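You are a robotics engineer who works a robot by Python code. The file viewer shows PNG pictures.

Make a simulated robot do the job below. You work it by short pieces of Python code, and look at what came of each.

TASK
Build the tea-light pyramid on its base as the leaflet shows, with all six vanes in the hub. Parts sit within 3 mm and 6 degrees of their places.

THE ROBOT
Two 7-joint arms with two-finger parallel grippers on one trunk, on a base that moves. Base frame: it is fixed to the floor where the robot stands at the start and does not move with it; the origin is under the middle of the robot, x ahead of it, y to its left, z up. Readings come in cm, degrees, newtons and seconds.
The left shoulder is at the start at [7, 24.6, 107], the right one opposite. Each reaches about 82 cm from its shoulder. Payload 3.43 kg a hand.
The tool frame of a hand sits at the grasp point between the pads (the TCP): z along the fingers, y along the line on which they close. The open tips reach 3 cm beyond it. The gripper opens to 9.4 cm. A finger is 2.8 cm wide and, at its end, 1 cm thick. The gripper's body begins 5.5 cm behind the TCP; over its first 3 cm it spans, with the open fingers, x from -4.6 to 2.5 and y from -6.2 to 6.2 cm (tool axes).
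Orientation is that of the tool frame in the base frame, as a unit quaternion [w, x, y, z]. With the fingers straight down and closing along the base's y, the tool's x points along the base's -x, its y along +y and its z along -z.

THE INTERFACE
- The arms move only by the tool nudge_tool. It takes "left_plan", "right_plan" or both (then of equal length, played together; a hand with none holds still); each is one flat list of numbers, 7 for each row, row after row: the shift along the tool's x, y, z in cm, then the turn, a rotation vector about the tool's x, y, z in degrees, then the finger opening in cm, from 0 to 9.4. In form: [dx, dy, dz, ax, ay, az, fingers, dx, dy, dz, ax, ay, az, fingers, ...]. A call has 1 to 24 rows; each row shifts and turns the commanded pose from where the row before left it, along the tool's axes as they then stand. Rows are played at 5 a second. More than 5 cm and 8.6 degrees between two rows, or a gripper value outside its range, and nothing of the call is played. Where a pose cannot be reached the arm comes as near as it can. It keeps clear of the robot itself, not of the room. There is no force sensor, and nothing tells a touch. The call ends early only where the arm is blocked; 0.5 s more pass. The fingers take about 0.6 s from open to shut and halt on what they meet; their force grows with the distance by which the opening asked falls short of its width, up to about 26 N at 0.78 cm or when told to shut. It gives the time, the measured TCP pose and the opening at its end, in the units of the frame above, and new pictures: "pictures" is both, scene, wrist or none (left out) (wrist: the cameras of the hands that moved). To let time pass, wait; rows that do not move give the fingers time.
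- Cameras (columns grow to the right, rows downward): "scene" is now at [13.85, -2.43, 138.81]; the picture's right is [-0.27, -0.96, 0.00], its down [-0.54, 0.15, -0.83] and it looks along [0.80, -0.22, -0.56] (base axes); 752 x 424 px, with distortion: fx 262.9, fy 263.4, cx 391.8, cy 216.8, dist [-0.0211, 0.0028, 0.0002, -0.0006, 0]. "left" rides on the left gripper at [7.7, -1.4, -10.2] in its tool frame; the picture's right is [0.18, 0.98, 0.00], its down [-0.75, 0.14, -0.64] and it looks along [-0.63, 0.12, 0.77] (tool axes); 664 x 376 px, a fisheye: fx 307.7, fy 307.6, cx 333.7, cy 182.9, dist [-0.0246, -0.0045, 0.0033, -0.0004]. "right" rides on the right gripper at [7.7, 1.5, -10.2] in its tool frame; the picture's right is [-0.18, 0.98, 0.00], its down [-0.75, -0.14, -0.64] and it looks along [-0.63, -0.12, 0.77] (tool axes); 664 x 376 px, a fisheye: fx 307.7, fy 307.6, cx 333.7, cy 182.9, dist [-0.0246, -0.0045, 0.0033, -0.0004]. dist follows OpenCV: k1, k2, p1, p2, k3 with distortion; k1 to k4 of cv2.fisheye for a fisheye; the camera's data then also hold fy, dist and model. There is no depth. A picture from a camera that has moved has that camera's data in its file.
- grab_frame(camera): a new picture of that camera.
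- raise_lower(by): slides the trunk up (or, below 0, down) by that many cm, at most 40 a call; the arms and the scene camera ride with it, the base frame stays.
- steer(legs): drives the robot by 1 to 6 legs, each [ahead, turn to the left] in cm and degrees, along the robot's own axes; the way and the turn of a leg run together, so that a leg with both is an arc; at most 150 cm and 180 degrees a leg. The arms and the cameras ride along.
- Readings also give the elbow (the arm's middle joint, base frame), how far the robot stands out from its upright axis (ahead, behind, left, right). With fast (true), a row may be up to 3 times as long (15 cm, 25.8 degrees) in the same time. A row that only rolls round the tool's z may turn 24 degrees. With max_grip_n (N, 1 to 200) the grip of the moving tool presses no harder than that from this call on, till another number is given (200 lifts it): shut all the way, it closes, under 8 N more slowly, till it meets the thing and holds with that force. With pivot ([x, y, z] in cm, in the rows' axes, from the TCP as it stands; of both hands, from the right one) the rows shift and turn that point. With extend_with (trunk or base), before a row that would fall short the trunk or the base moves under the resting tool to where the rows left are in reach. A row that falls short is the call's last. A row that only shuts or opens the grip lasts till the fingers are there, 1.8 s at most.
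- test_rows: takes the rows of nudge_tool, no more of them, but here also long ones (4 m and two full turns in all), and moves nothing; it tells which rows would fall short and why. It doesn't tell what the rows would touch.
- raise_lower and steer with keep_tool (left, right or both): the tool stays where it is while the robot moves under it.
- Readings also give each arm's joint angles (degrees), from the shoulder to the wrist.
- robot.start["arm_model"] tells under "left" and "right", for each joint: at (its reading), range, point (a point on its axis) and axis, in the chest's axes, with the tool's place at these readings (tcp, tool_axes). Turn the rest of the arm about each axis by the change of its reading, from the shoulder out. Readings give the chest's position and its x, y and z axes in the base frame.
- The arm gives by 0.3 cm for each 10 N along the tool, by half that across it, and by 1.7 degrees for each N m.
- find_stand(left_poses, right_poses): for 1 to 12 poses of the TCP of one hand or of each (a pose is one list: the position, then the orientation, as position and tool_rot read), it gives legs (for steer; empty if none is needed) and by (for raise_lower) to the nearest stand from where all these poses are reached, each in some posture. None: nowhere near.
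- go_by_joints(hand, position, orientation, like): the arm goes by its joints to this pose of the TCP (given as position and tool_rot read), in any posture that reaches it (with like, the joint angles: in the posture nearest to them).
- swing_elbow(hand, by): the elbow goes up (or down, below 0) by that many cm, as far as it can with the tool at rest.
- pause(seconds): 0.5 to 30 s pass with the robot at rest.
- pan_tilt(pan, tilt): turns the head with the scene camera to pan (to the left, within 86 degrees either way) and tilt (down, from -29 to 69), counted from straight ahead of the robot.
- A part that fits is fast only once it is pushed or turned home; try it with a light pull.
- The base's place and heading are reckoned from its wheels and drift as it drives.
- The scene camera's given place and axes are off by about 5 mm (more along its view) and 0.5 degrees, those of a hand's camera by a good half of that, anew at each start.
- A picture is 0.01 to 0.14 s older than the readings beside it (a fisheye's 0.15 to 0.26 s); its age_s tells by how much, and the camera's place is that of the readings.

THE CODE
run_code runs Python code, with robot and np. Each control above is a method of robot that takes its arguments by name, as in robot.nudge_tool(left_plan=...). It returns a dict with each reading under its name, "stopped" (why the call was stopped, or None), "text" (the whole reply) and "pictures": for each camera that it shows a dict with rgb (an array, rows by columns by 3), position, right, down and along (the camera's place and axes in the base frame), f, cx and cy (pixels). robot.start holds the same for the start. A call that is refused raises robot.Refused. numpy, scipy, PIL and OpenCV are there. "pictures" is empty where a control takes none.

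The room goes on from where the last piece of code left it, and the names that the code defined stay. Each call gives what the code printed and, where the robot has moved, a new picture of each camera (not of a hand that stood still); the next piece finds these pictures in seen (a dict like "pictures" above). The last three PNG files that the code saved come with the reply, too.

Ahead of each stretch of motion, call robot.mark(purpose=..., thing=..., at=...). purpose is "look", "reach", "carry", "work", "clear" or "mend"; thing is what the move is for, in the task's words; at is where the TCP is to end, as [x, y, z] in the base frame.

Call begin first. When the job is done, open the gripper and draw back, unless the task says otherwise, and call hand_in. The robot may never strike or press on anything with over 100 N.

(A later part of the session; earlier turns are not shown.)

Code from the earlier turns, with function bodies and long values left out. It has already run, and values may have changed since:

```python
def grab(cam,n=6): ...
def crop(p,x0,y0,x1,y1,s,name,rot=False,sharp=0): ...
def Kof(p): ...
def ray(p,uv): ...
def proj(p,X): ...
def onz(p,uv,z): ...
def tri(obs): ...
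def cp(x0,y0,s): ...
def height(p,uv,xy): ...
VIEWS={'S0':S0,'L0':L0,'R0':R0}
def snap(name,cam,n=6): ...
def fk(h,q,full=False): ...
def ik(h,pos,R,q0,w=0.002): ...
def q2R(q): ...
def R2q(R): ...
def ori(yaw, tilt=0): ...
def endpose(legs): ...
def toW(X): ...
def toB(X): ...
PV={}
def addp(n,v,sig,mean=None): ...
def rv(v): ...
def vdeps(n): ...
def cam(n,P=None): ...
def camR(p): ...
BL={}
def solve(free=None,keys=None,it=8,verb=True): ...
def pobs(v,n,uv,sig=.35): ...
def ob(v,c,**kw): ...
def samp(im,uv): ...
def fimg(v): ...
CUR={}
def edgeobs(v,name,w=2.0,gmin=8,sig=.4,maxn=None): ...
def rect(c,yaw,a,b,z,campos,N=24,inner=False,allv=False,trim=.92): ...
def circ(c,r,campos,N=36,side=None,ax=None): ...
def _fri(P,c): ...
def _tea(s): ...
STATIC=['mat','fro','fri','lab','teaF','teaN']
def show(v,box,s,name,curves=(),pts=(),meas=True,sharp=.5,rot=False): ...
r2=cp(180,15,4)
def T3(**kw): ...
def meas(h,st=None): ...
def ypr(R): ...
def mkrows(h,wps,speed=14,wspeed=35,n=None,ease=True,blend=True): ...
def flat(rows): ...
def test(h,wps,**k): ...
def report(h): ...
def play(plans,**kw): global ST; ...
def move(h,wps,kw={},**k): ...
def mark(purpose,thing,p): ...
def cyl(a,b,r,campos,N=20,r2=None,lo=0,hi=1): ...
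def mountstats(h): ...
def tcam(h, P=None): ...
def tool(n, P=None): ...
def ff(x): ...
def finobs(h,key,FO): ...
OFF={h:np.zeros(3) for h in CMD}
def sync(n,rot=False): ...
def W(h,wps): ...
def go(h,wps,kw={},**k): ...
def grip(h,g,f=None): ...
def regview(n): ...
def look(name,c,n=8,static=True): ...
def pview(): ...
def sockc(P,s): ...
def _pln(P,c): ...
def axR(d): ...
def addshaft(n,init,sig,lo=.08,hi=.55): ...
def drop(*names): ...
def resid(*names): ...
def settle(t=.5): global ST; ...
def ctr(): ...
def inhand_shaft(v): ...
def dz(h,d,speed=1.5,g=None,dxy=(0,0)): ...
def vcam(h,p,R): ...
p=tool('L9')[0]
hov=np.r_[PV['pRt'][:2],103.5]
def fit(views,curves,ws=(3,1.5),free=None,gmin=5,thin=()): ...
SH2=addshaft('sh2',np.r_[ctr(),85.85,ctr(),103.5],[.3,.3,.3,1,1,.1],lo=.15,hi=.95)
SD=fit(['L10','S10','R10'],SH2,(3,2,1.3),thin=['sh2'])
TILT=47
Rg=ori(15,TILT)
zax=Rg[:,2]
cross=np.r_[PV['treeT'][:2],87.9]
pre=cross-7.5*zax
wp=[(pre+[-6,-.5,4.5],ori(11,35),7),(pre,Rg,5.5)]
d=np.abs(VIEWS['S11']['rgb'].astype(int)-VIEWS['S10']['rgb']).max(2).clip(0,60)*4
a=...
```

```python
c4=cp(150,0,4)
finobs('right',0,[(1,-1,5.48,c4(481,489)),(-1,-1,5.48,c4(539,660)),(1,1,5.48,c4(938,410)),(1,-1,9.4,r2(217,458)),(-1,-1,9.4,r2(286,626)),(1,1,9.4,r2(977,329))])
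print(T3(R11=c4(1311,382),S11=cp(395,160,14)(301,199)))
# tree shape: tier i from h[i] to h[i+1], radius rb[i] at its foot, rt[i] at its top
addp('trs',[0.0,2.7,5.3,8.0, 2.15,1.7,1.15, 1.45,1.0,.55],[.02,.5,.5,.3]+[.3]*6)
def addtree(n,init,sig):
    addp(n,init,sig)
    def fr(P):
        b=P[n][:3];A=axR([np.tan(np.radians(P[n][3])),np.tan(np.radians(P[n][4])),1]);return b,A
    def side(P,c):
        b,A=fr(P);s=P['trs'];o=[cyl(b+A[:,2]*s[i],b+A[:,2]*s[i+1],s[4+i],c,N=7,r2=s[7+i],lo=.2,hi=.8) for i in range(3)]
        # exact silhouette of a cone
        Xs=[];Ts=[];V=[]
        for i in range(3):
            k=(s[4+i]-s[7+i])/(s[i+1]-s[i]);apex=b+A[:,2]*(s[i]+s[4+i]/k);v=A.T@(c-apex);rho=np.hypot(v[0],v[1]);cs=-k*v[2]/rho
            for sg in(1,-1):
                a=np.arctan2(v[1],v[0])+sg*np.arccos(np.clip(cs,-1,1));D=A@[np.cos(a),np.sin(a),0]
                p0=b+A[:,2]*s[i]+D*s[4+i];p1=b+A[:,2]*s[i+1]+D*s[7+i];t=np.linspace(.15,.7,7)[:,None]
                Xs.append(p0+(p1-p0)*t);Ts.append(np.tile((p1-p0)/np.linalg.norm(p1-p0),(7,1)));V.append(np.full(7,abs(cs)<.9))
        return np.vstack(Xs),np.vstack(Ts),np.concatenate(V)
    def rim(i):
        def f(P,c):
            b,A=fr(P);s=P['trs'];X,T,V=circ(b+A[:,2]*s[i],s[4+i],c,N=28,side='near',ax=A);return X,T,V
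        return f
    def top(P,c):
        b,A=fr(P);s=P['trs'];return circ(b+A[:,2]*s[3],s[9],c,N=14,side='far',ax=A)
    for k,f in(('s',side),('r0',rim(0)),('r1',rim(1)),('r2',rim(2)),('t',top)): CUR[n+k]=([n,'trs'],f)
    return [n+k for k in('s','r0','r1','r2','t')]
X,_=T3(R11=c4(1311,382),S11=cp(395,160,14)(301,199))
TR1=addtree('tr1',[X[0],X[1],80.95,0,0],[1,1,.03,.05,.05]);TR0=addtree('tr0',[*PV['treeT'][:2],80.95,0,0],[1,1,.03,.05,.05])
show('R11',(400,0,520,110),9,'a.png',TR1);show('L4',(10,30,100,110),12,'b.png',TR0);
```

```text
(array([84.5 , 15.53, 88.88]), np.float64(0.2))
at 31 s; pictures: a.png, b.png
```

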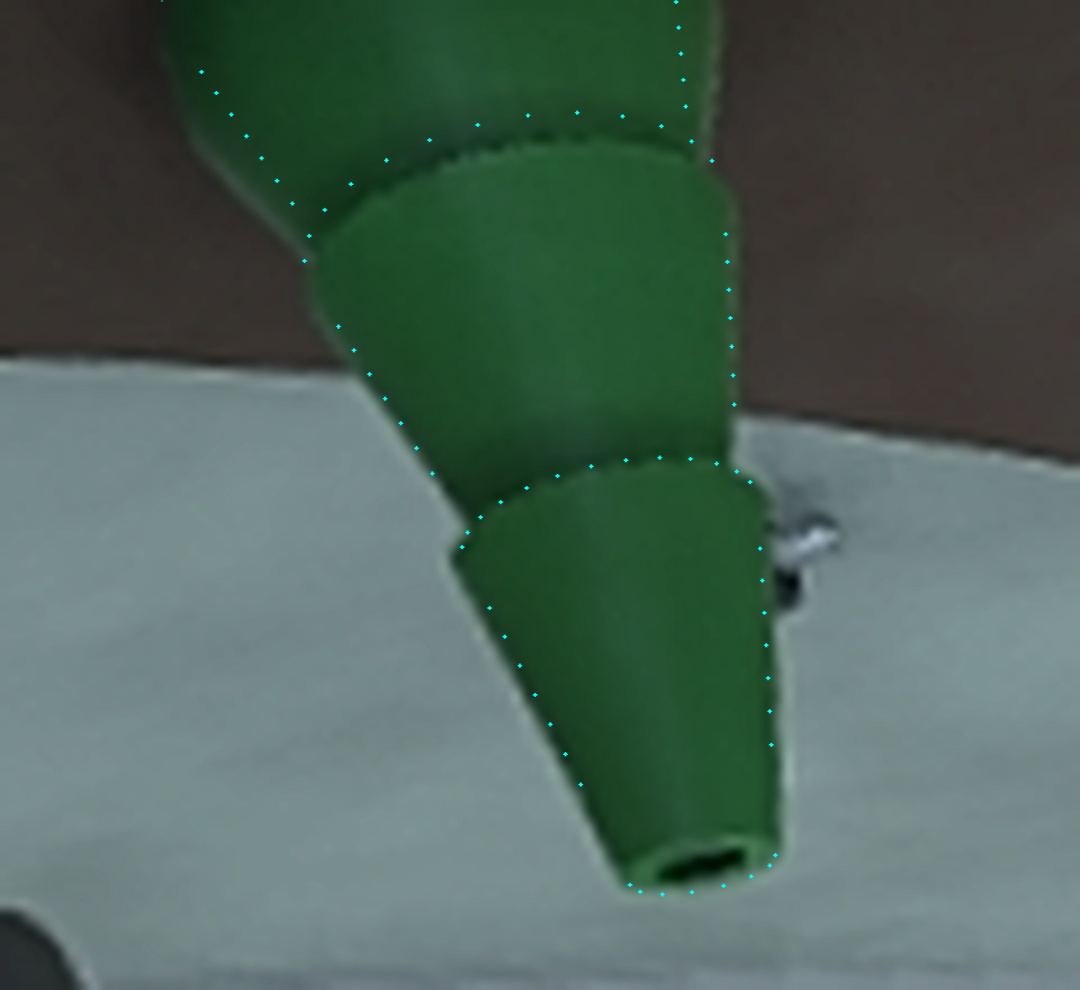

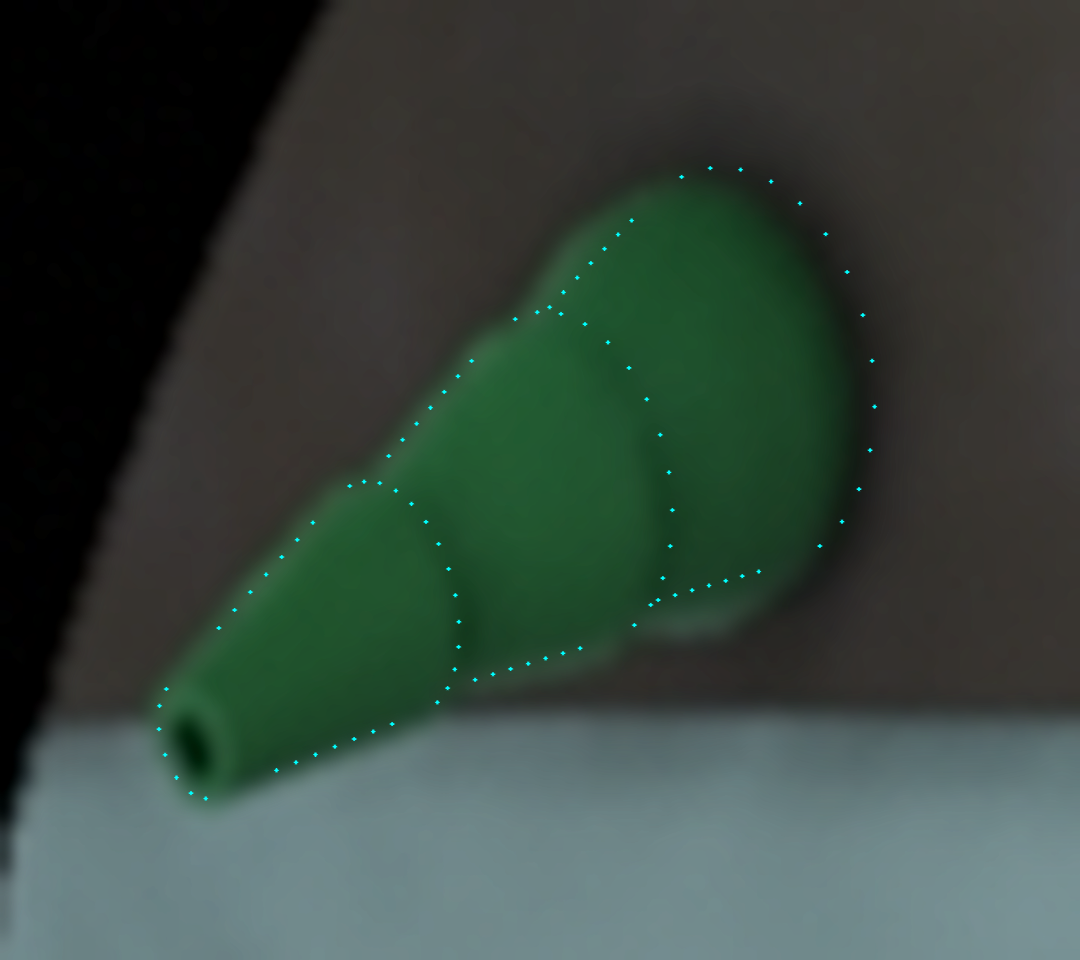

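```python
addp('trs',[0.7,2.95,5.35,8.0, 2.3,1.72,1.25, 1.5,1.05,.6],[.4,.4,.4,.3]+[.3]*6)
for w in(3,2,1.3):
    for v in('R11','S11','L11'):
        for c_ in (TR1 if v!='S11' else [TR1[0],TR1[1],TR1[4]]): edgeobs(v,c_,w if v!='S11' else 1.3,gmin=4)
    for v in('L4','L3','L7','L9','R2'):
        for c_ in TR0: edgeobs(v,c_,w,gmin=4)
    SD=solve(verb=False)
for n in('trs','tr1','tr0','m_right','m_left','fin','v_R11','sock','sh2'):print(n,PV[n],SD[n])
print(BL[('fin','right',0)][1](PV)*.7);sync('R11')
show('R11',(400,0,520,110),9,'a.png',TR1);show('L4',(10,30,100,110),12,'b.png',TR0);show('L11',(10,190,180,290),8,'c.png');
```

```text
trs [0.69 3.07 5.44 7.96 2.25 1.73 1.22 1.77 0.92 0.62] [0.07 0.06 0.06 0.06 0.02 0.01 0.01 0.03 0.02 0.01]
tr1 [84.32 15.39 80.94 -0.   -0.  ] [0.05 0.04 0.03 0.05 0.05]
tr0 [87.36  6.58 80.96 -0.01  0.  ] [0.05 0.04 0.03 0.05 0.05]
m_right [ 0.08 -0.01 -0.14  0.    0.27 -0.04] [0.02 0.03 0.06 0.04 0.05 0.05]
m_left [-0.09  0.06  0.2   0.06 -0.2   0.06] [0.02 0.03 0.06 0.04 0.05 0.05]
fin [2.99 1.37 0.09] [0.04 0.01 0.02]
v_R11 [ 0.05 -0.03 -0.04  0.01 -0.   -0.09] [0.04 0.04 0.04 0.05 0.06 0.06]
sock [70.26 21.51 -0.44  6.59 84.73  0.43  1.01] [0.04 0.02 0.08 0.01 0.06 0.01 0.01]
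sh2 [ 70.29  21.54  85.8   70.28  21.57 103.5 ] [0.04 0.02 0.06 0.04 0.03 0.1 ]
[-0.41 -0.41 -0.2   0.29  0.05  0.09  0.12 -0.17 -0.08 -0.75  0.    0.41]
true [81.98  5.29 92.92] [15.14 46.68 -0.19] off [ 0.12 -0.06  0.09] [ 0.21 -0.28  0.  ]
at 31 s; pictures: a.png, b.png, c.png
```

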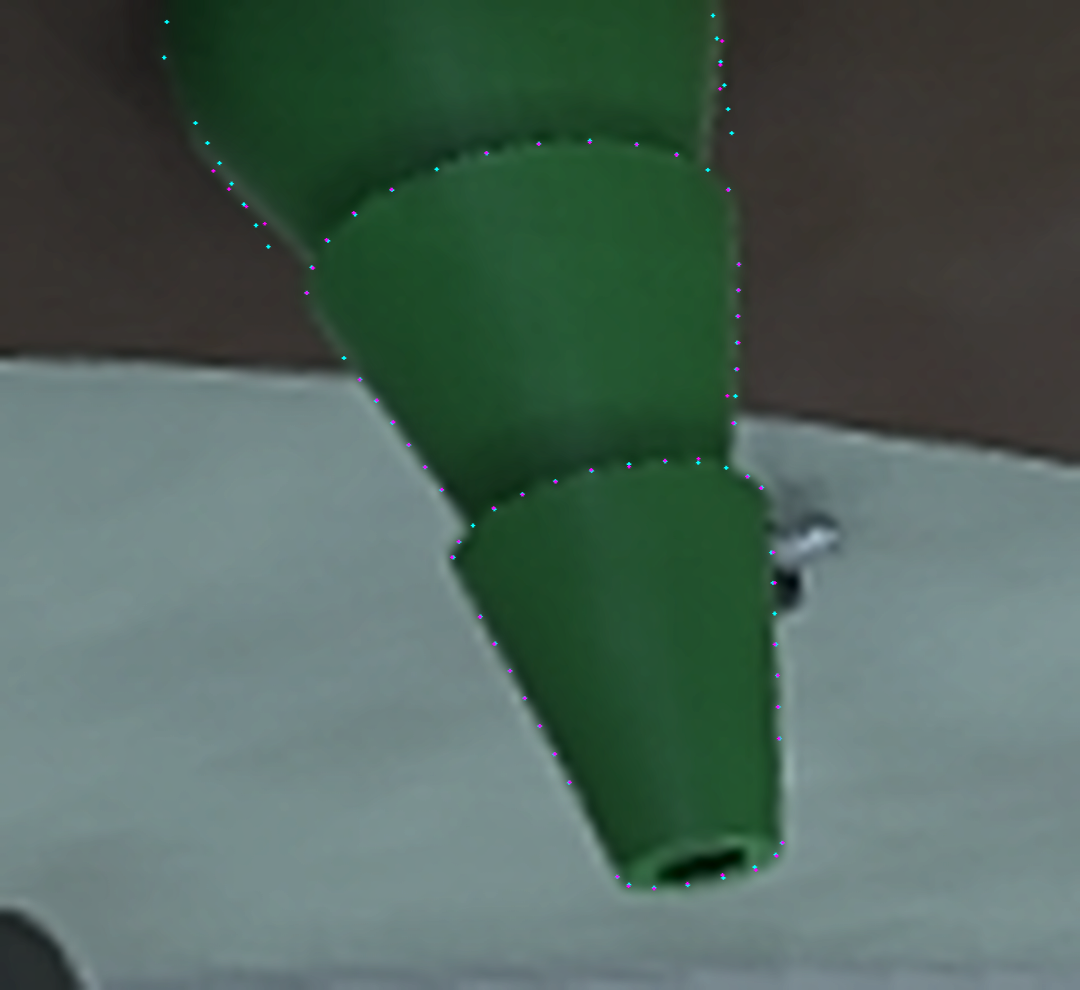

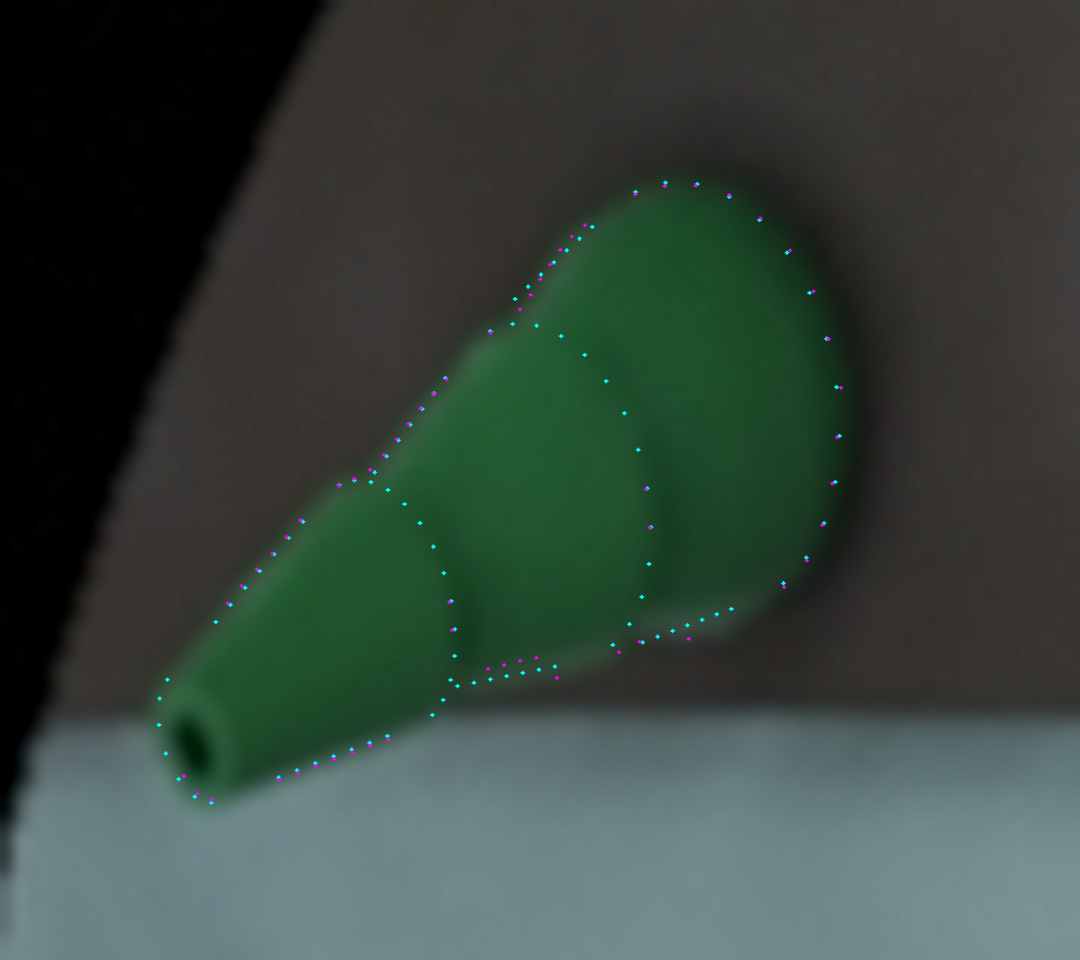

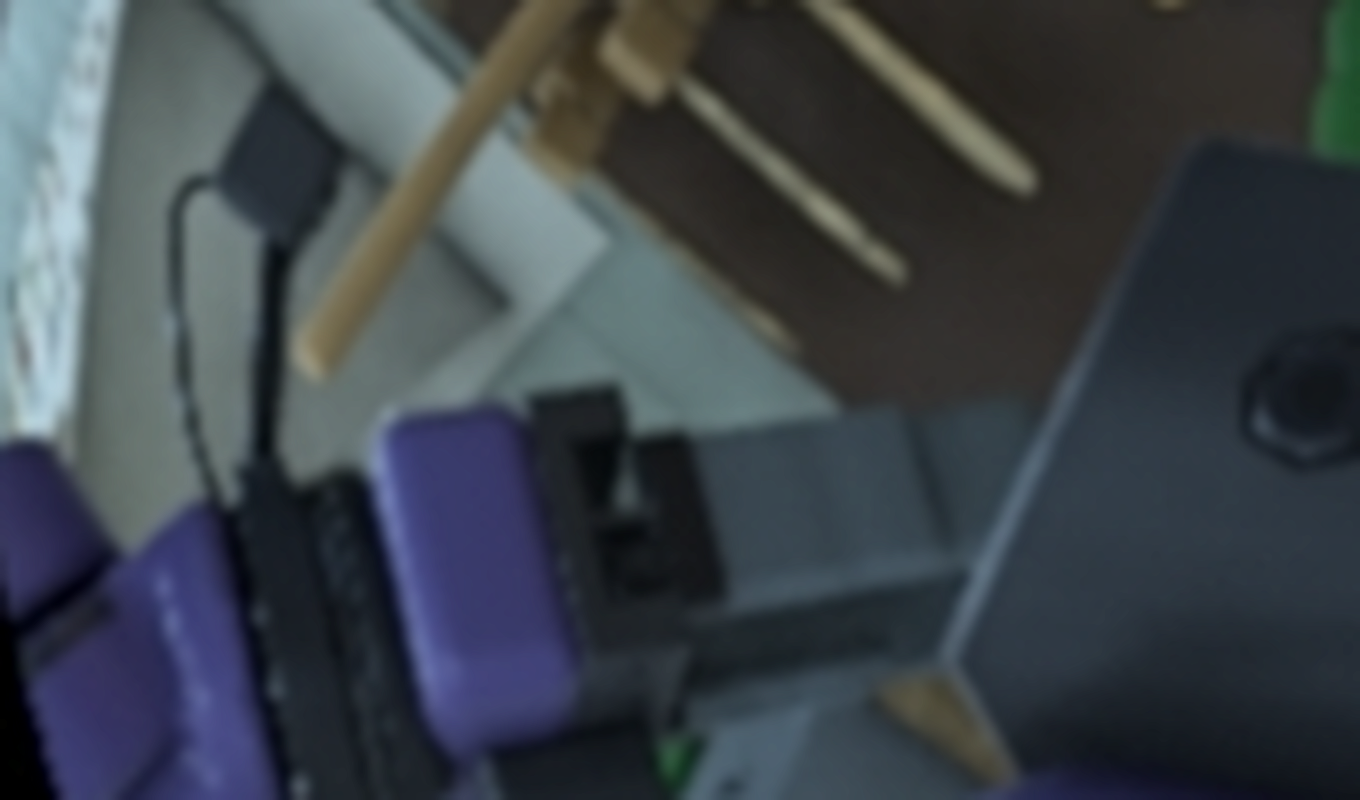

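```python
sync('R11',rot=True)
Rg=ori(30,TILT);zax=Rg[:,2];cross=np.r_[PV['tr1'][:2],87.6];gp=cross-.5*zax
wp=[(cross-7.2*zax+[.3,-1.5,0],ori(28,TILT),5.0),(cross-5*zax,Rg,4.6),(gp,Rg,4.2)]
test('right',W('right',wp))
mark('reach','tree',gp)
go('right',wp,speed=9,wspeed=25)
settle();look('R12','right');sync('R12');look('S12','scene',4);look('L12','left')
show('R12',(200,0,480,240),5,'a.png',TR1+STATIC);show('S12',(380,130,480,230),9,'b.png',TR1);
```

```text
true [81.98  5.29 92.92] [15.14 46.68 -0.19] off [ 0.12 -0.06  0.09] [ 0.21 -0.28  0.  ]
7 rows, max 2.69 5.58
every row is in reach
right at [84.09 15.15 88.05] ypr [30.01 47.25  0.08] w 4.24 | meas-cmd [-0.04  0.01  0.02] [-0.04  0.09  0.06] | q [114.3, 28.2, 49.4, 96.2, -110.5, -28.5, 70.9] chest z 106.89 t 33.3
R12 corr [-0.03  0.01 -0.05  0.16  0.06  0.02]
true [84.12 15.16 87.94] [29.97 47.28  0.3 ] off [-0.   -0.02  0.09] [-0.1  -0.14 -0.19]
S12 corr [ 0.02 -0.01 -0.01  0.    0.    0.01]
L12 corr [ 0.01 -0.03 -0.04  0.05  0.05 -0.01]
at 34 s; pictures: scene, right, a.png, b.png
```

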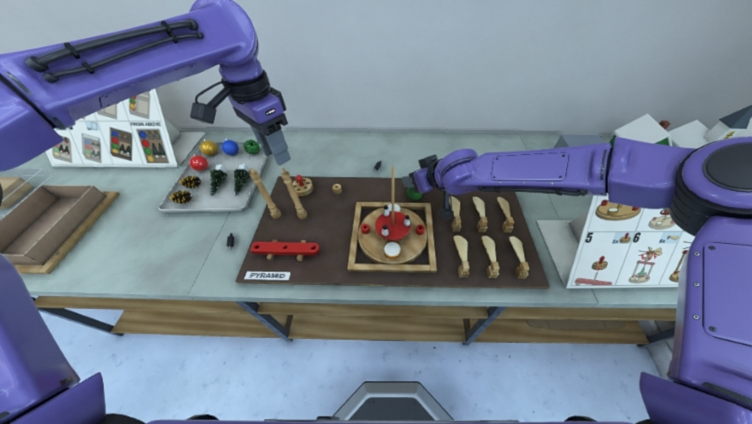

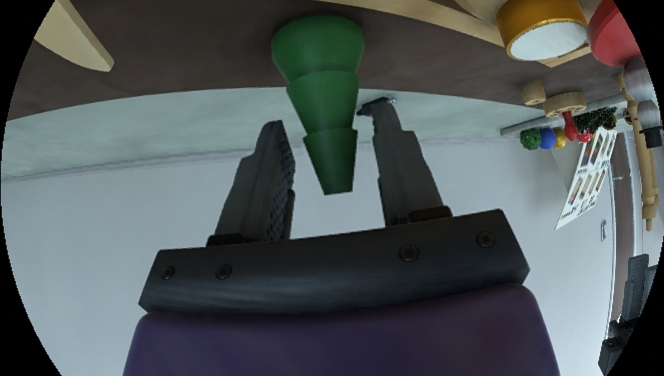

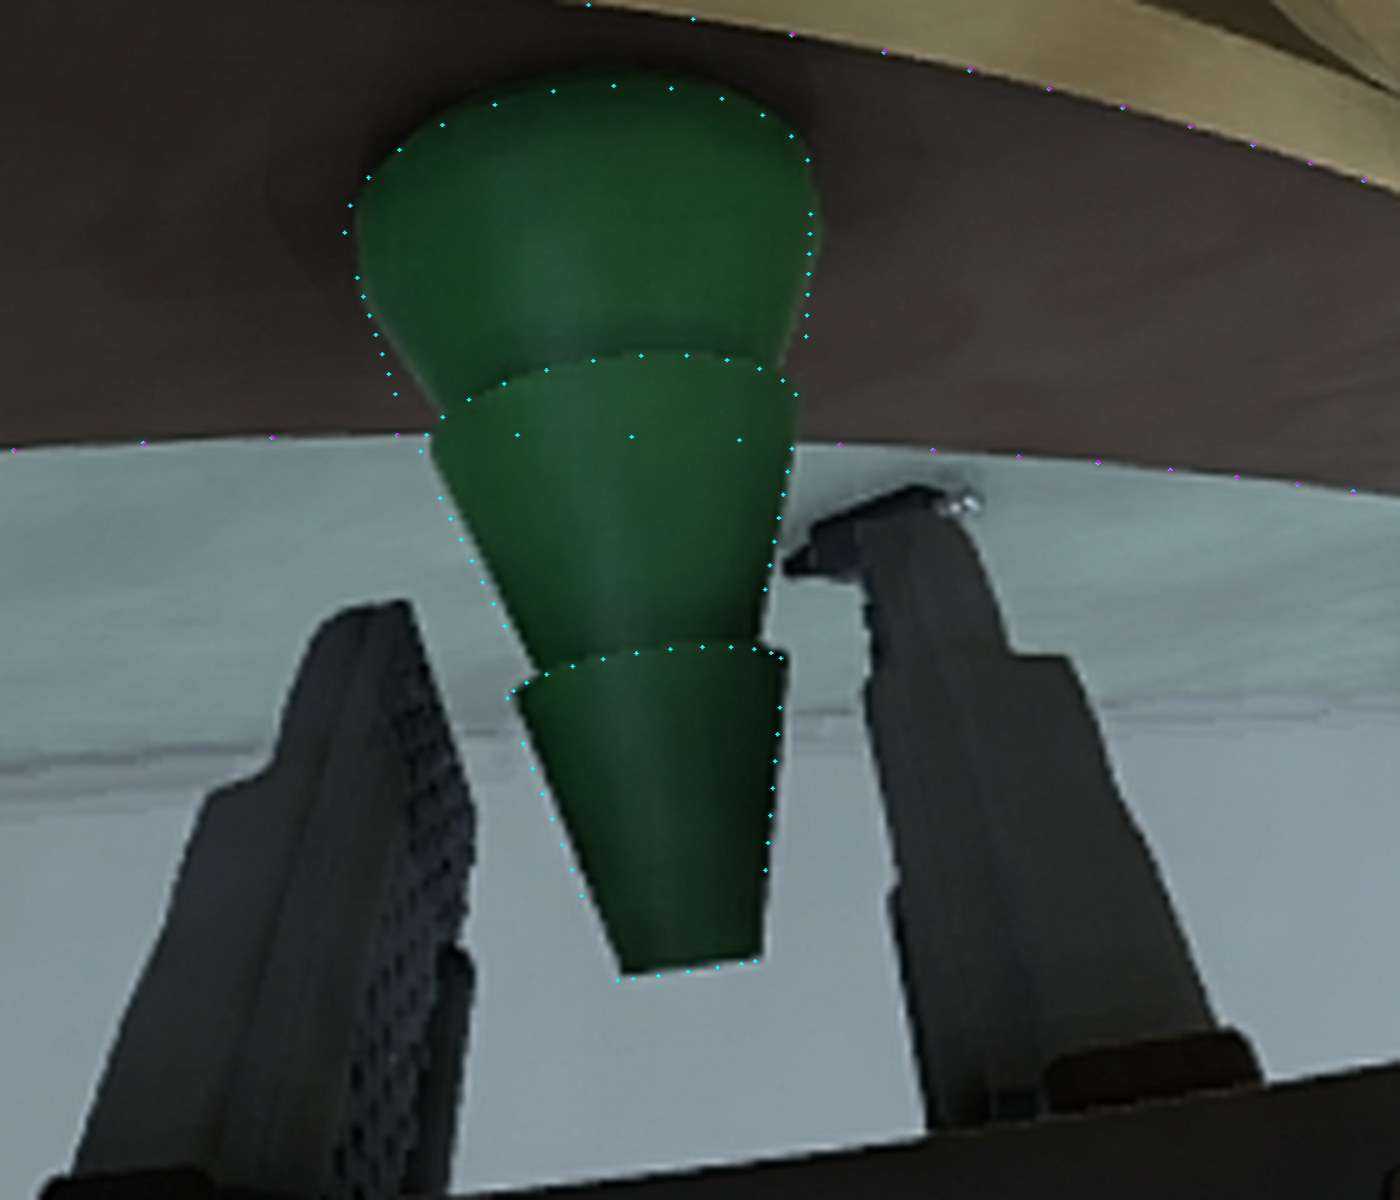

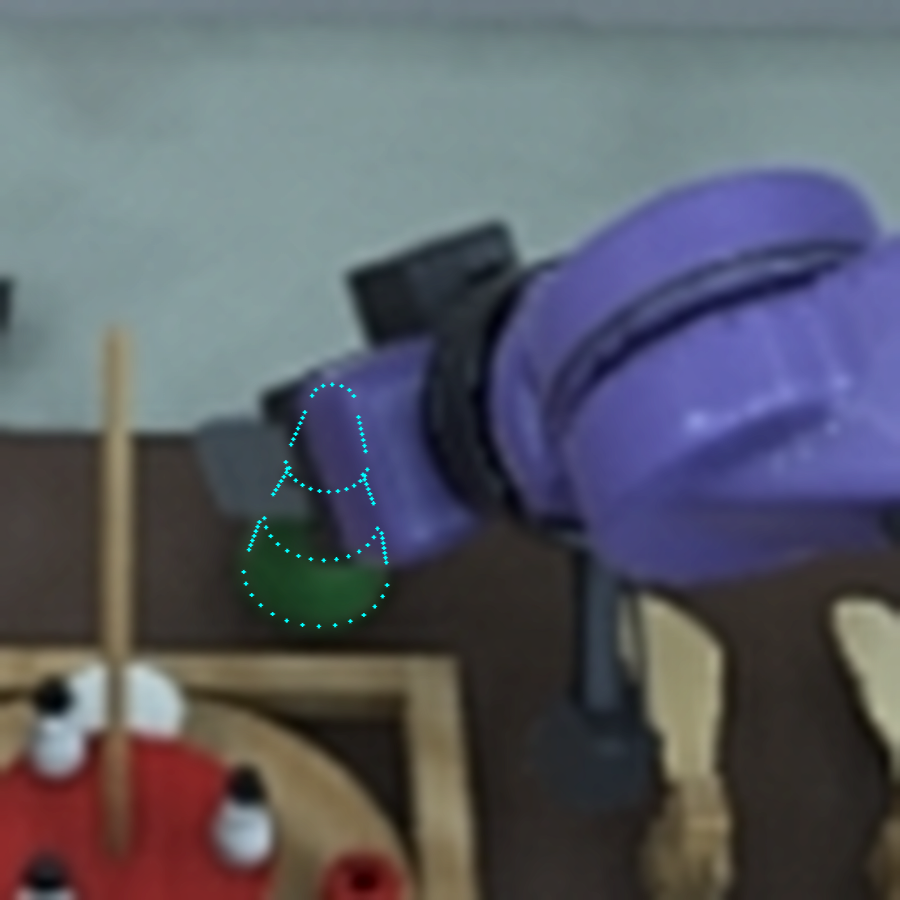

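```python
def addtree(n,init,sig):
    addp(n,init,sig)
    def fr(P):
        return P[n][:3],axR([np.tan(np.radians(P[n][3])),np.tan(np.radians(P[n][4])),1])
    def side(P,c):
        b,A=fr(P);s=P['trs'];t_=P['trb'];Xs=[];Ts=[];V=[]
        for h0,h1,r0,r1,lo,hi in[(t_[0],s[1],t_[1],s[7],.25,.8),(s[1],s[2],s[5],s[8],.15,.75),(s[2],s[3],s[6],s[9],.15,.85)]:
            k=(r0-r1)/(h1-h0);apex=b+A[:,2]*(h0+r0/k);v=A.T@(c-apex);rho=np.hypot(v[0],v[1]);cs=-k*v[2]/rho
            for sg in(1,-1):
                a=np.arctan2(v[1],v[0])+sg*np.arccos(np.clip(cs,-1,1));D=A@[np.cos(a),np.sin(a),0]
                p0=b+A[:,2]*h0+D*r0;p1=b+A[:,2]*h1+D*r1;t=np.linspace(lo,hi,8)[:,None]
                Xs.append(p0+(p1-p0)*t);Ts.append(np.tile((p1-p0)/np.linalg.norm(p1-p0),(8,1)));V.append(np.full(8,abs(cs)<.9))
        return np.vstack(Xs),np.vstack(Ts),np.concatenate(V)
    def rim(i):
        def f(P,c):
            b,A=fr(P);s=P['trs'];o=b+A[:,2]*s[i];X,T,V=circ(o,s[4+i],c,N=36,side='near',ax=A)
            v=c-o;v=v-A[:,2]*(v@A[:,2]);return X,T,((X-o)@v/np.linalg.norm(v)/s[4+i]>(.55 if i==0 else .2))
        return f
    def top(P,c):
        b,A=fr(P);s=P['trs'];return circ(b+A[:,2]*s[3],s[9],c,N=14,side='far',ax=A)
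    for k,f in(('s',side),('r0',rim(0)),('r1',rim(1)),('r2',rim(2)),('t',top)): CUR[n+k]=([n,'trs','trb'],f)
    return [n+k for k in('s','r0','r1','r2','t')]
drop(*TR0,*TR1)
addp('trb',[1.3,2.2],[.02,.2]);addp('trs',[0.3,3.07,5.44,7.96,2.1,1.73,1.22,1.4,.92,.62],[.3]*10)
TR1=addtree('tr1',PV['tr1'].copy(),[1,1,.03,.05,.05])
for w in(3,2,1.3):
    for v in('R11','R12','L11'):
        for c_ in TR1: edgeobs(v,c_,w,gmin=3)
    edgeobs('S11',TR1[0],1.3,gmin=4)
    SD=solve(verb=False)
for n in('trs','trb','tr1','v_R12'):print(n,PV[n],SD[n])
p,R=tool('R12');print('tree point h=6.65 in tool',R.T@(PV['tr1'][:3]+[0,0,6.65]-p))
show('R12',(250,0,400,210),6,'a.png',TR1)
grip('right',0,16)
settle();look('R13','right');sync('R13')
TR2=addtree('tr2',PV['tr1'].copy(),[.5,.5,.3,3,3]);VIEWS['R13']['mask']=[]
show('R13',(250,0,400,210),6,'b.png',TR2);
```

```text
trs [0.5  2.99 5.39 7.96 2.24 1.73 1.23 1.15 0.94 0.62] [0.06 0.05 0.05 0.05 0.03 0.01 0.01 0.05 0.01 0.01]
trb [1.3  2.32] [0.02 0.05]
tr1 [84.45 15.48 80.94  0.01 -0.01] [0.04 0.03 0.03 0.05 0.04]
v_R12 [-0.04 -0.02 -0.02  0.13  0.07  0.01] [0.03 0.03 0.03 0.04 0.05 0.06]
tree point h=6.65 in tool [-0.04  0.14  0.6 ]
right at [84.18 15.13 87.96] ypr [30.01 47.25  0.08] w 2.74 | meas-cmd [ 0.06 -0.01 -0.07] [-0.04  0.09  0.06] | q [114.3, 28.3, 49.5, 96.3, -110.7, -28.6, 71.1] chest z 106.89 t 34.8
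R13 corr [-0.09 -0.01 -0.05  0.09  0.05  0.08]
true [84.08 15.16 87.91] [30.   47.25  0.26] off [ 0.04 -0.02  0.12] [-0.07 -0.15 -0.19]
at 35 s; pictures: scene, right, a.png, b.png
```

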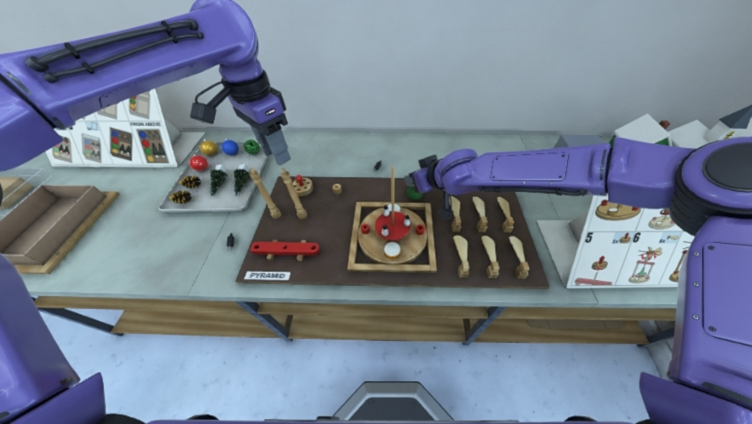

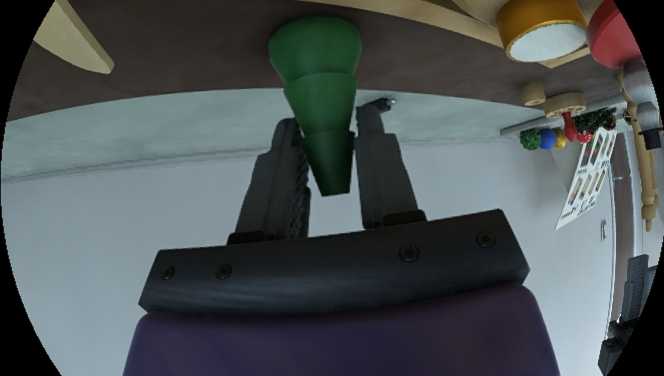

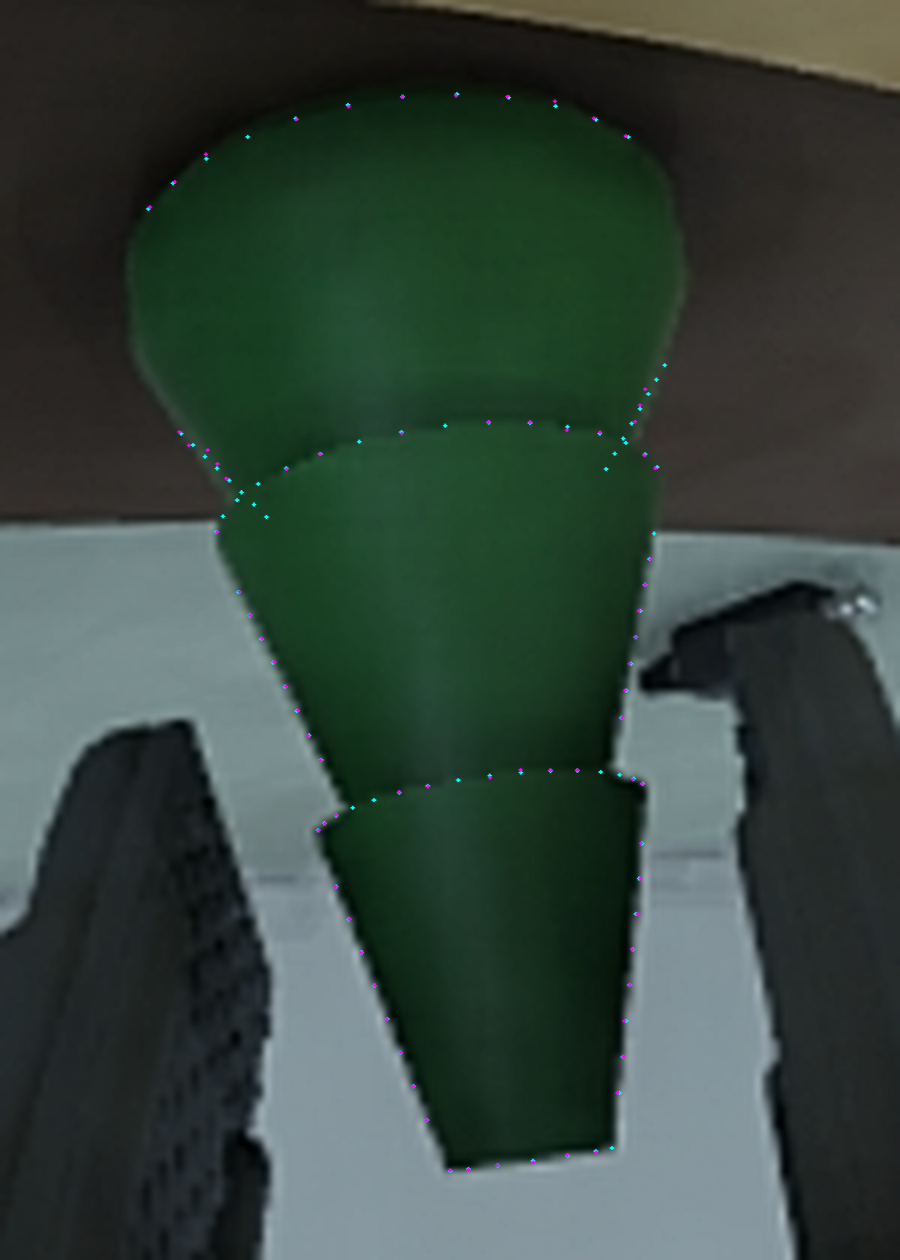

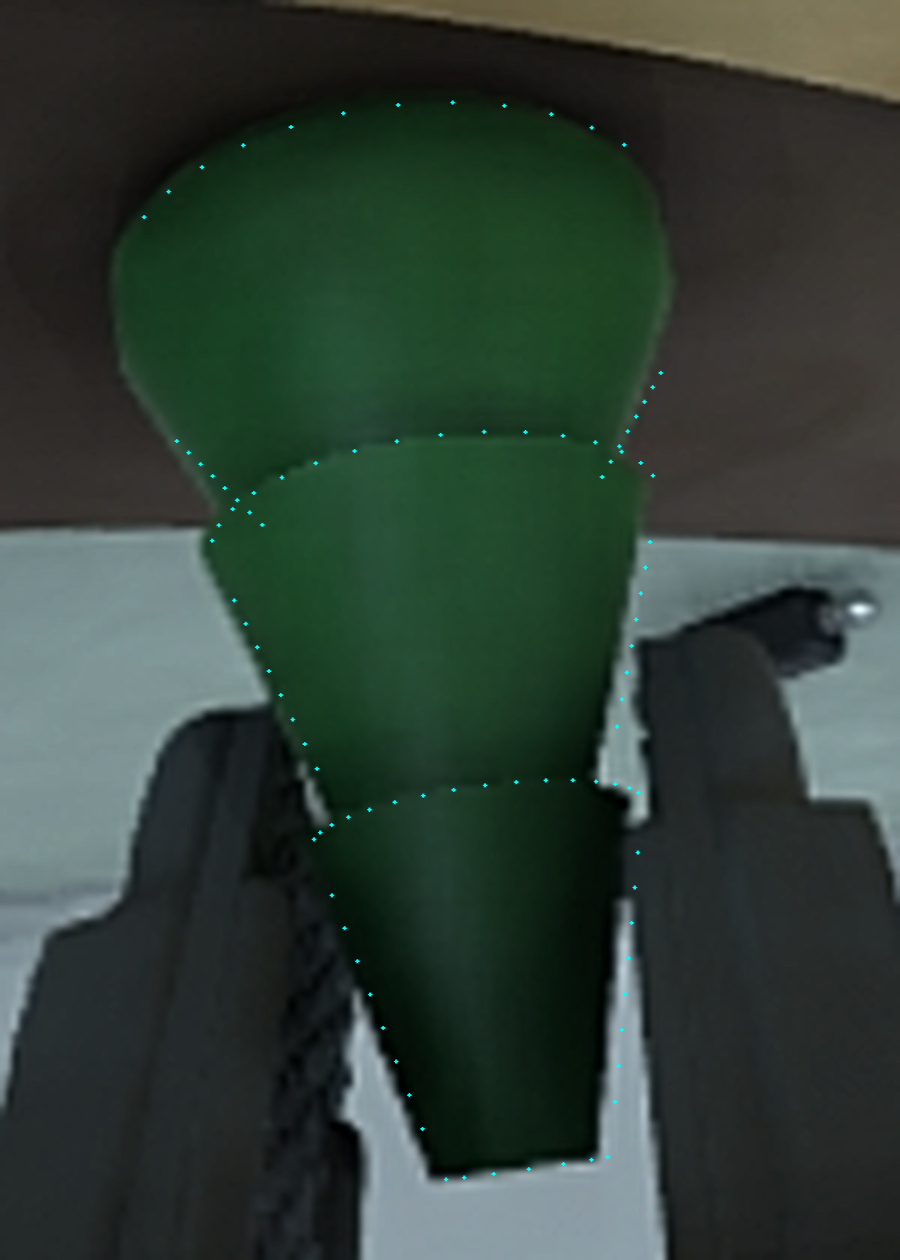

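```python
SD=fit(['R13'],TR2,(3,2,1.3),free=['tr2'],gmin=3);print(PV['tr2'],SD['tr2'])
p,R=tool('R13');bt=R.T@(PV['tr2'][:3]-p);print('base in tool',bt)
top=PV['sh2'][3:6].copy();top[2]=103.55
Rt=ori(45,TILT);tg=top+[0,0,1.2]-Rt@bt
wp=[(p+[0,0,3],None,0),(p+[-1,.3,13],ori(33,TILT),0),(p+[-4,1.6,20.5],ori(37,TILT),0),(tg+[5,-2.4,.6],ori(42,TILT),0),(tg,Rt,0)]
test('right',W('right',wp+[(tg-[0,0,19],None,0)]),speed=20)
mark('carry','tree',tg-[0,0,18.5])
go('right',wp,speed=13)
settle();look('R14','right');sync('R14');look('S14','scene',4);look('L14','left')
p,R=tool('R14');b=p+R@bt
TR3=addtree('tr3',[*b,0,0],[.5,.5,.3,3,3])
show('R14',(200,0,480,240),5,'a.png',TR3+SH2+STATIC);show('S14',(350,90,460,260),6,'b.png',TR3+SH2);show('L14',(0,180,120,320),8,'c.png',TR3+SH2);
```

```text
[84.49 15.4  80.93  0.18  0.07] [0.02 0.01 0.01 0.22 0.13]
base in tool [ 4.81 -0.01  5.09]
16 rows, max 3.73 2.75
every row is in reach
right at [ 70.04  21.22 111.83] ypr [44.82 47.26 -0.04] w 2.72 | meas-cmd [ 0.04 -0.03 -0.03] [-0.05  0.08 -0.22] | q [141.7, 36.1, 65.3, 112.6, -60.1, -48.5, 45.1] chest z 107.01 t 38.9
R14 corr [-0.08  0.04 -0.03  0.02  0.12  0.13]
true [ 69.94  21.28 111.81] [44.87 47.38  0.07] off [ 0.06 -0.03  0.05] [-0.09 -0.04  0.08]
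S14 corr [-0.01 -0.    0.    0.01 -0.01  0.  ]
L14 corr [ 0.02  0.   -0.03  0.05  0.04 -0.02]
at 39 s; pictures: scene, right, a.png, b.png, c.png
```

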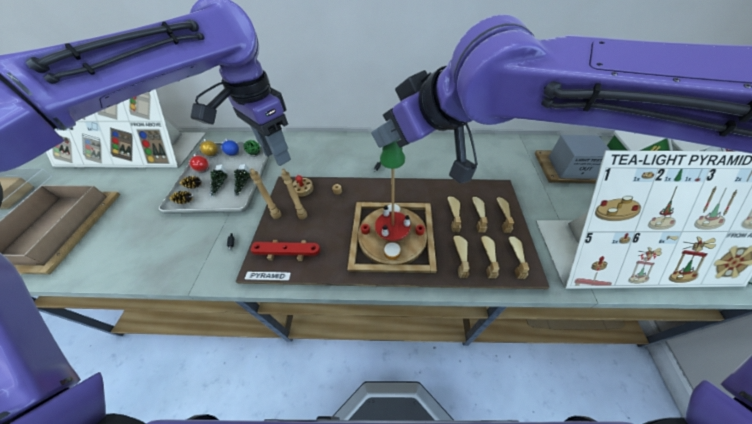

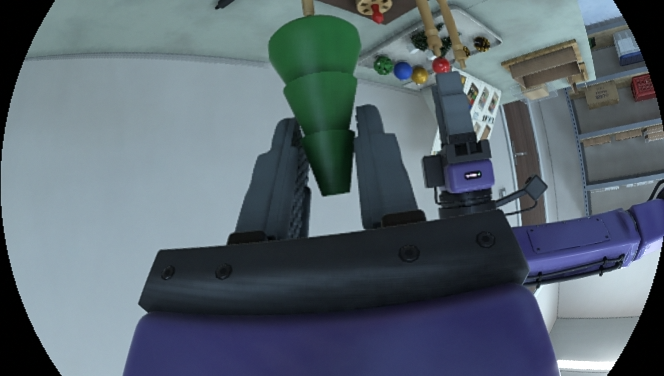

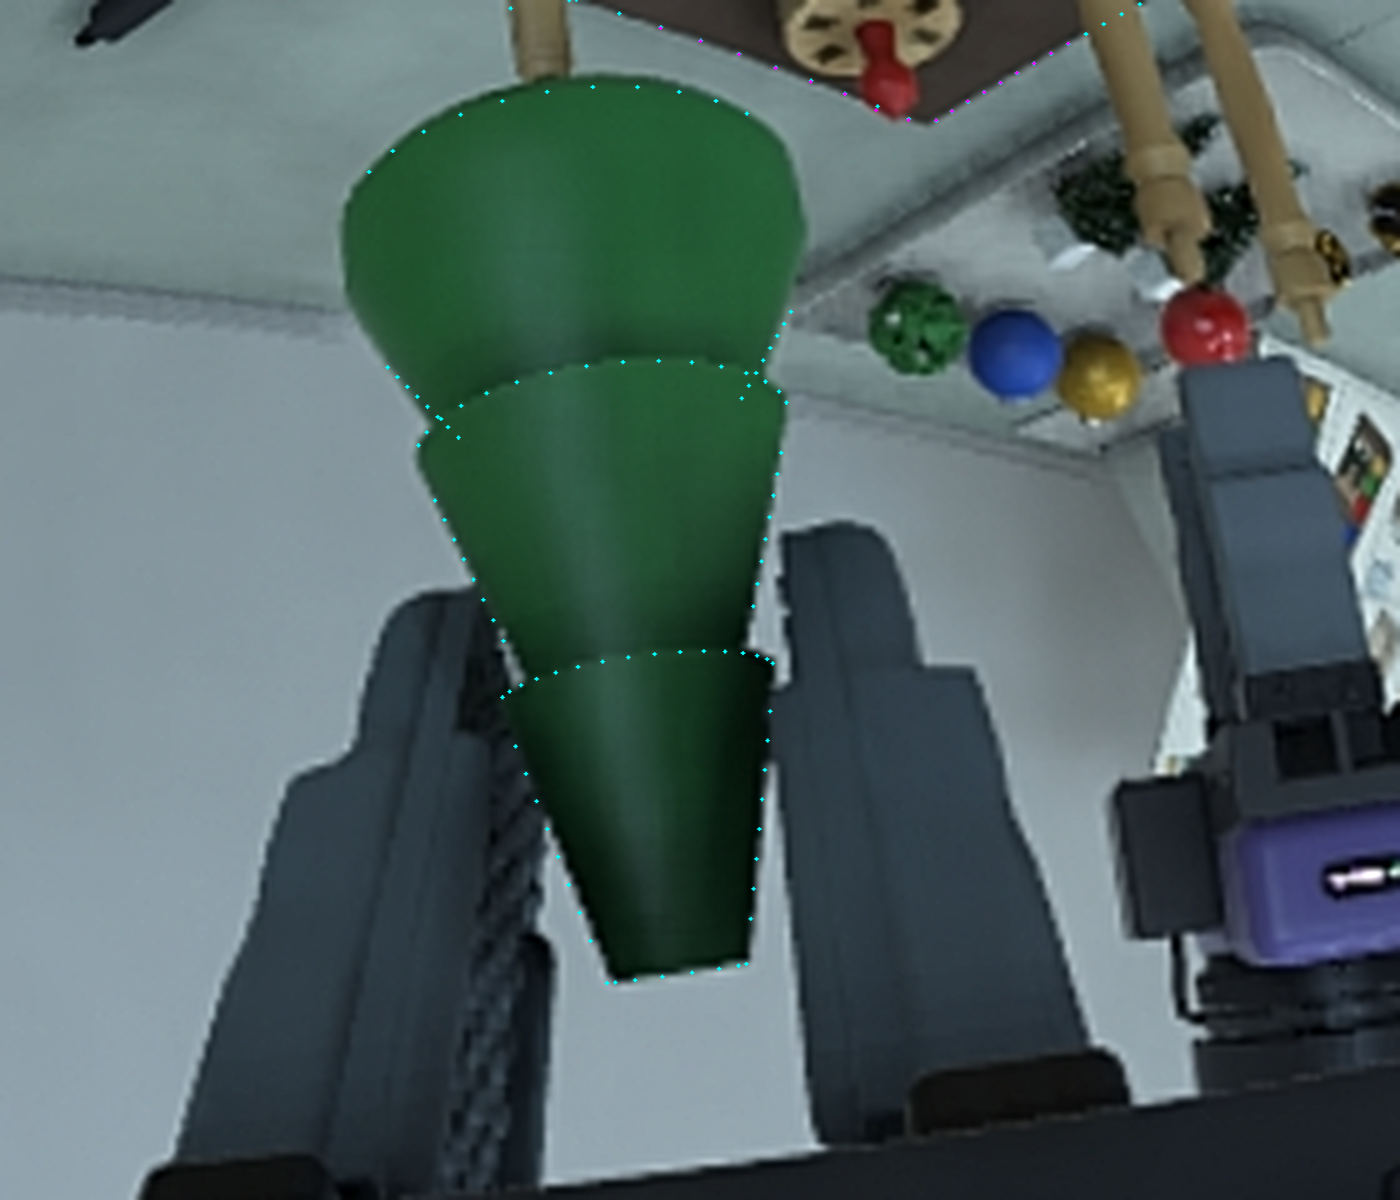

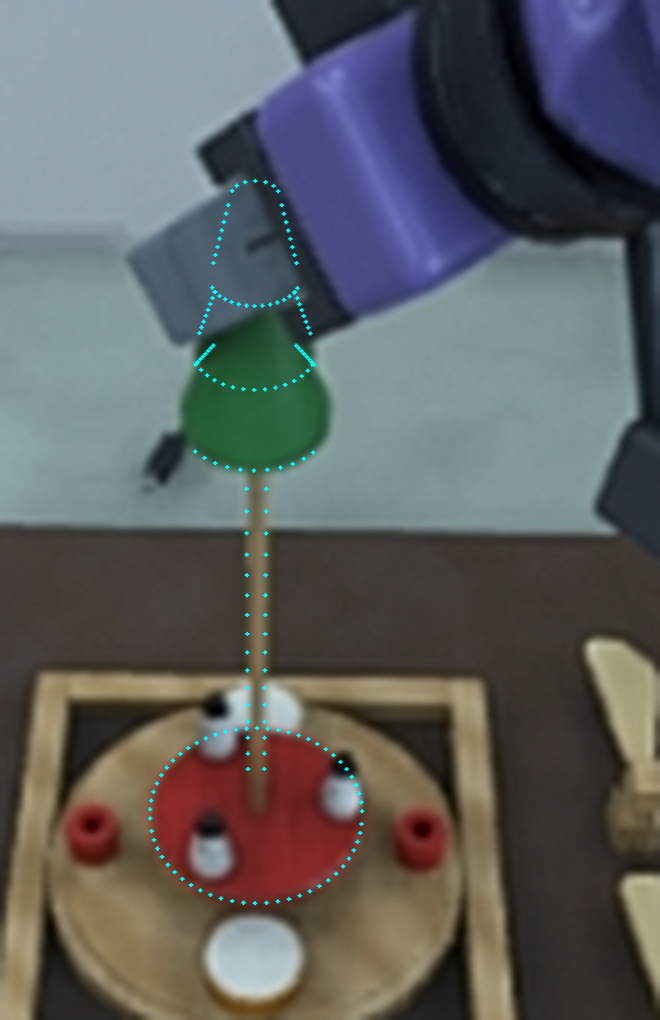

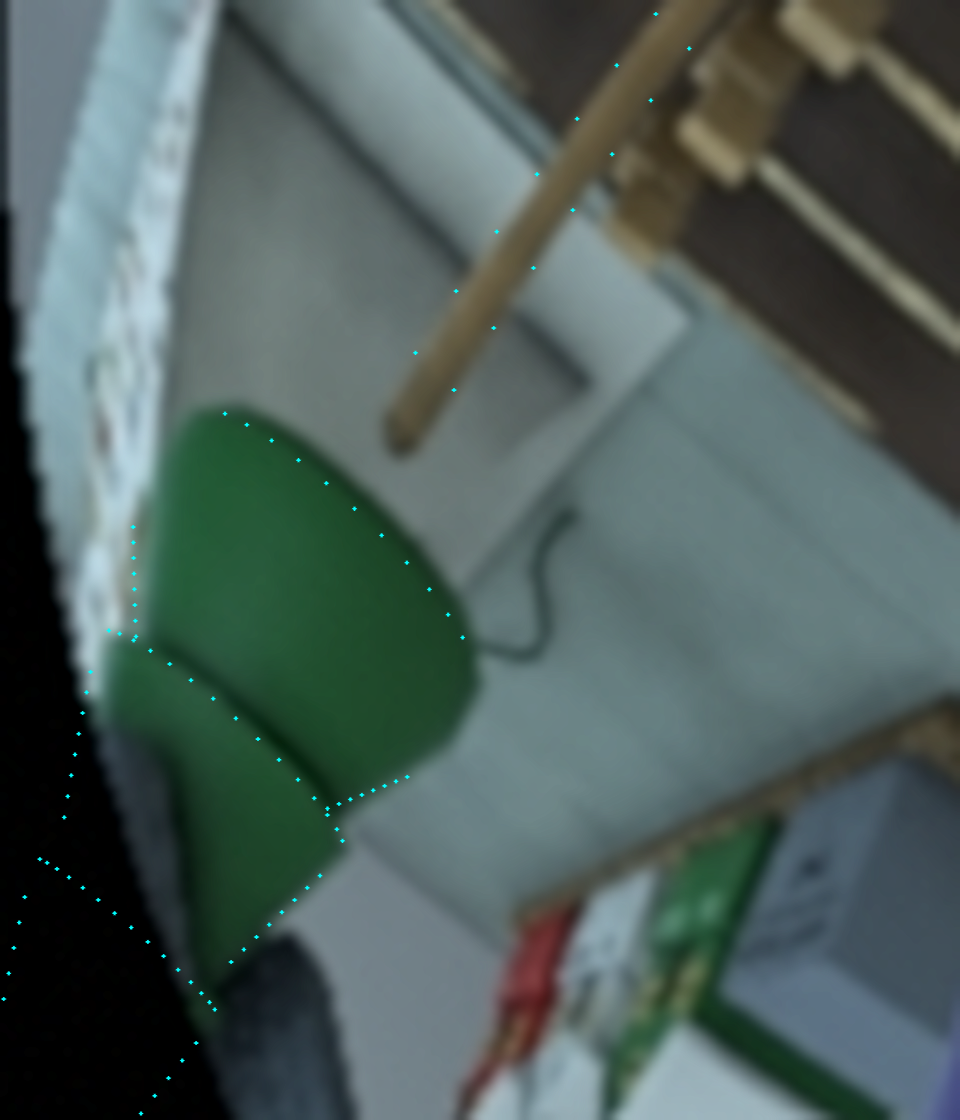

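```python
for v in('R11','R12','L11'): BL.pop(('e',v,'tr1r0'),None)
drop(*TR2);PV['trs'][0]=.3
CUR['sh2t']=(['sh2','sh0'],lambda P,c:cyl(P['sh2'][:3],P['sh2'][3:6],P['sh0'][6],c,N=12,lo=.85,hi=.985))
def _low(P,c,n='tr3'):
    A=axR([np.tan(np.radians(P[n][3])),np.tan(np.radians(P[n][4])),1]);b=P[n][:3]
    return cyl(b+A[:,2]*P['trs'][0],b+A[:,2]*1.3,P['trs'][4],c,N=5,r2=P['trl'][0],lo=.15,hi=.8)
addp('trl',[2.2],.2);CUR['tr3l']=(['tr3','trs','trl'],_low)
VIEWS['S14']['mask']=[[(365,120),(410,110),(410,143),(378,149)]]
VIEWS['R14']['mask']=[[(280,115),(298,117),(312,165),(306,170),(280,170)]]
for w in(3,2,1.3):
    for v in('R14','L14','S14'):
        for c_ in TR3+['tr3l']:
            if v=='S14' and c_ not in('tr3r0','tr3l'): continue
            edgeobs(v,c_,w,gmin=4)
    for v in('R14','L14','L10'): edgeobs(v,'sh2t',1.5,gmin=4)
    edgeobs('L14','sh2',1.5);edgeobs('S14','sh2',1.3)
    SD=solve(verb=False)
for n in('trs','trl','tr3','sh2','sock','v_R14','v_L14'):print(n,PV[n],SD[n])
resid('R14','L14');sync('R14')
show('R14',(250,0,380,120),9,'a.png',TR3+['sh2t','tr3l']);show('L14',(0,180,120,320),8,'c.png',TR3+['sh2t','tr3l']);
```

```text
trs [0.38 3.04 5.44 8.01 2.19 1.73 1.23 1.36 0.94 0.62] [0.05 0.05 0.05 0.05 0.02 0.01 0.01 0.02 0.01 0.01]
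trl [2.26] [0.02]
tr3 [ 70.36  21.65 104.77  -0.75   0.04] [0.03 0.03 0.04 0.24 0.21]
sh2 [ 70.29  21.53  85.85  70.3   21.55 103.5 ] [0.03 0.02 0.04 0.03 0.03 0.1 ]
sock [70.26 21.52 -0.53  6.59 84.78  0.43  1.01] [0.03 0.02 0.08 0.01 0.04 0.01 0.01]
v_R14 [-0.06  0.08 -0.04  0.02  0.08  0.09] [0.04 0.04 0.03 0.05 0.06 0.07]
v_L14 [ 0.03 -0.   -0.01  0.05  0.03 -0.01] [0.03 0.03 0.03 0.04 0.04 0.04]
R14 mat 17 -0.05 0.05; L14 mat 63 -0.01 0.11; L14 fro 70 -0.05 0.08; L14 fri 12 -0.05 0.05; L14 teaF 34 0.02 0.26; L14 teaN 34 -0.49 0.54; R14 tr3s 36 -0.03 0.09; R14 tr3r0 11 0.14 0.36; R14 tr3r1 11 -0.08 0.10; R14 tr3r2 8 0.09 0.20; R14 tr3t 8 0.10 0.20; R14 tr3l 10 0.01 0.48; L14 tr3s 12 -0.05 0.12; L14 tr3r0 11 -0.31 0.31; L14 tr3r1 8 0.08 0.09; L14 tr3l 7 -0.07 0.25; R14 sh2t 4 -0.00 0.09; L14 sh2t 18 0.04 0.07; L14 sh2 22 -0.06 0.19; 
true [ 69.97  21.32 111.8 ] [44.87 47.41  0.03] off [ 0.02 -0.06  0.05] [-0.09  0.    0.12]
at 39 s; pictures: a.png, c.png
```

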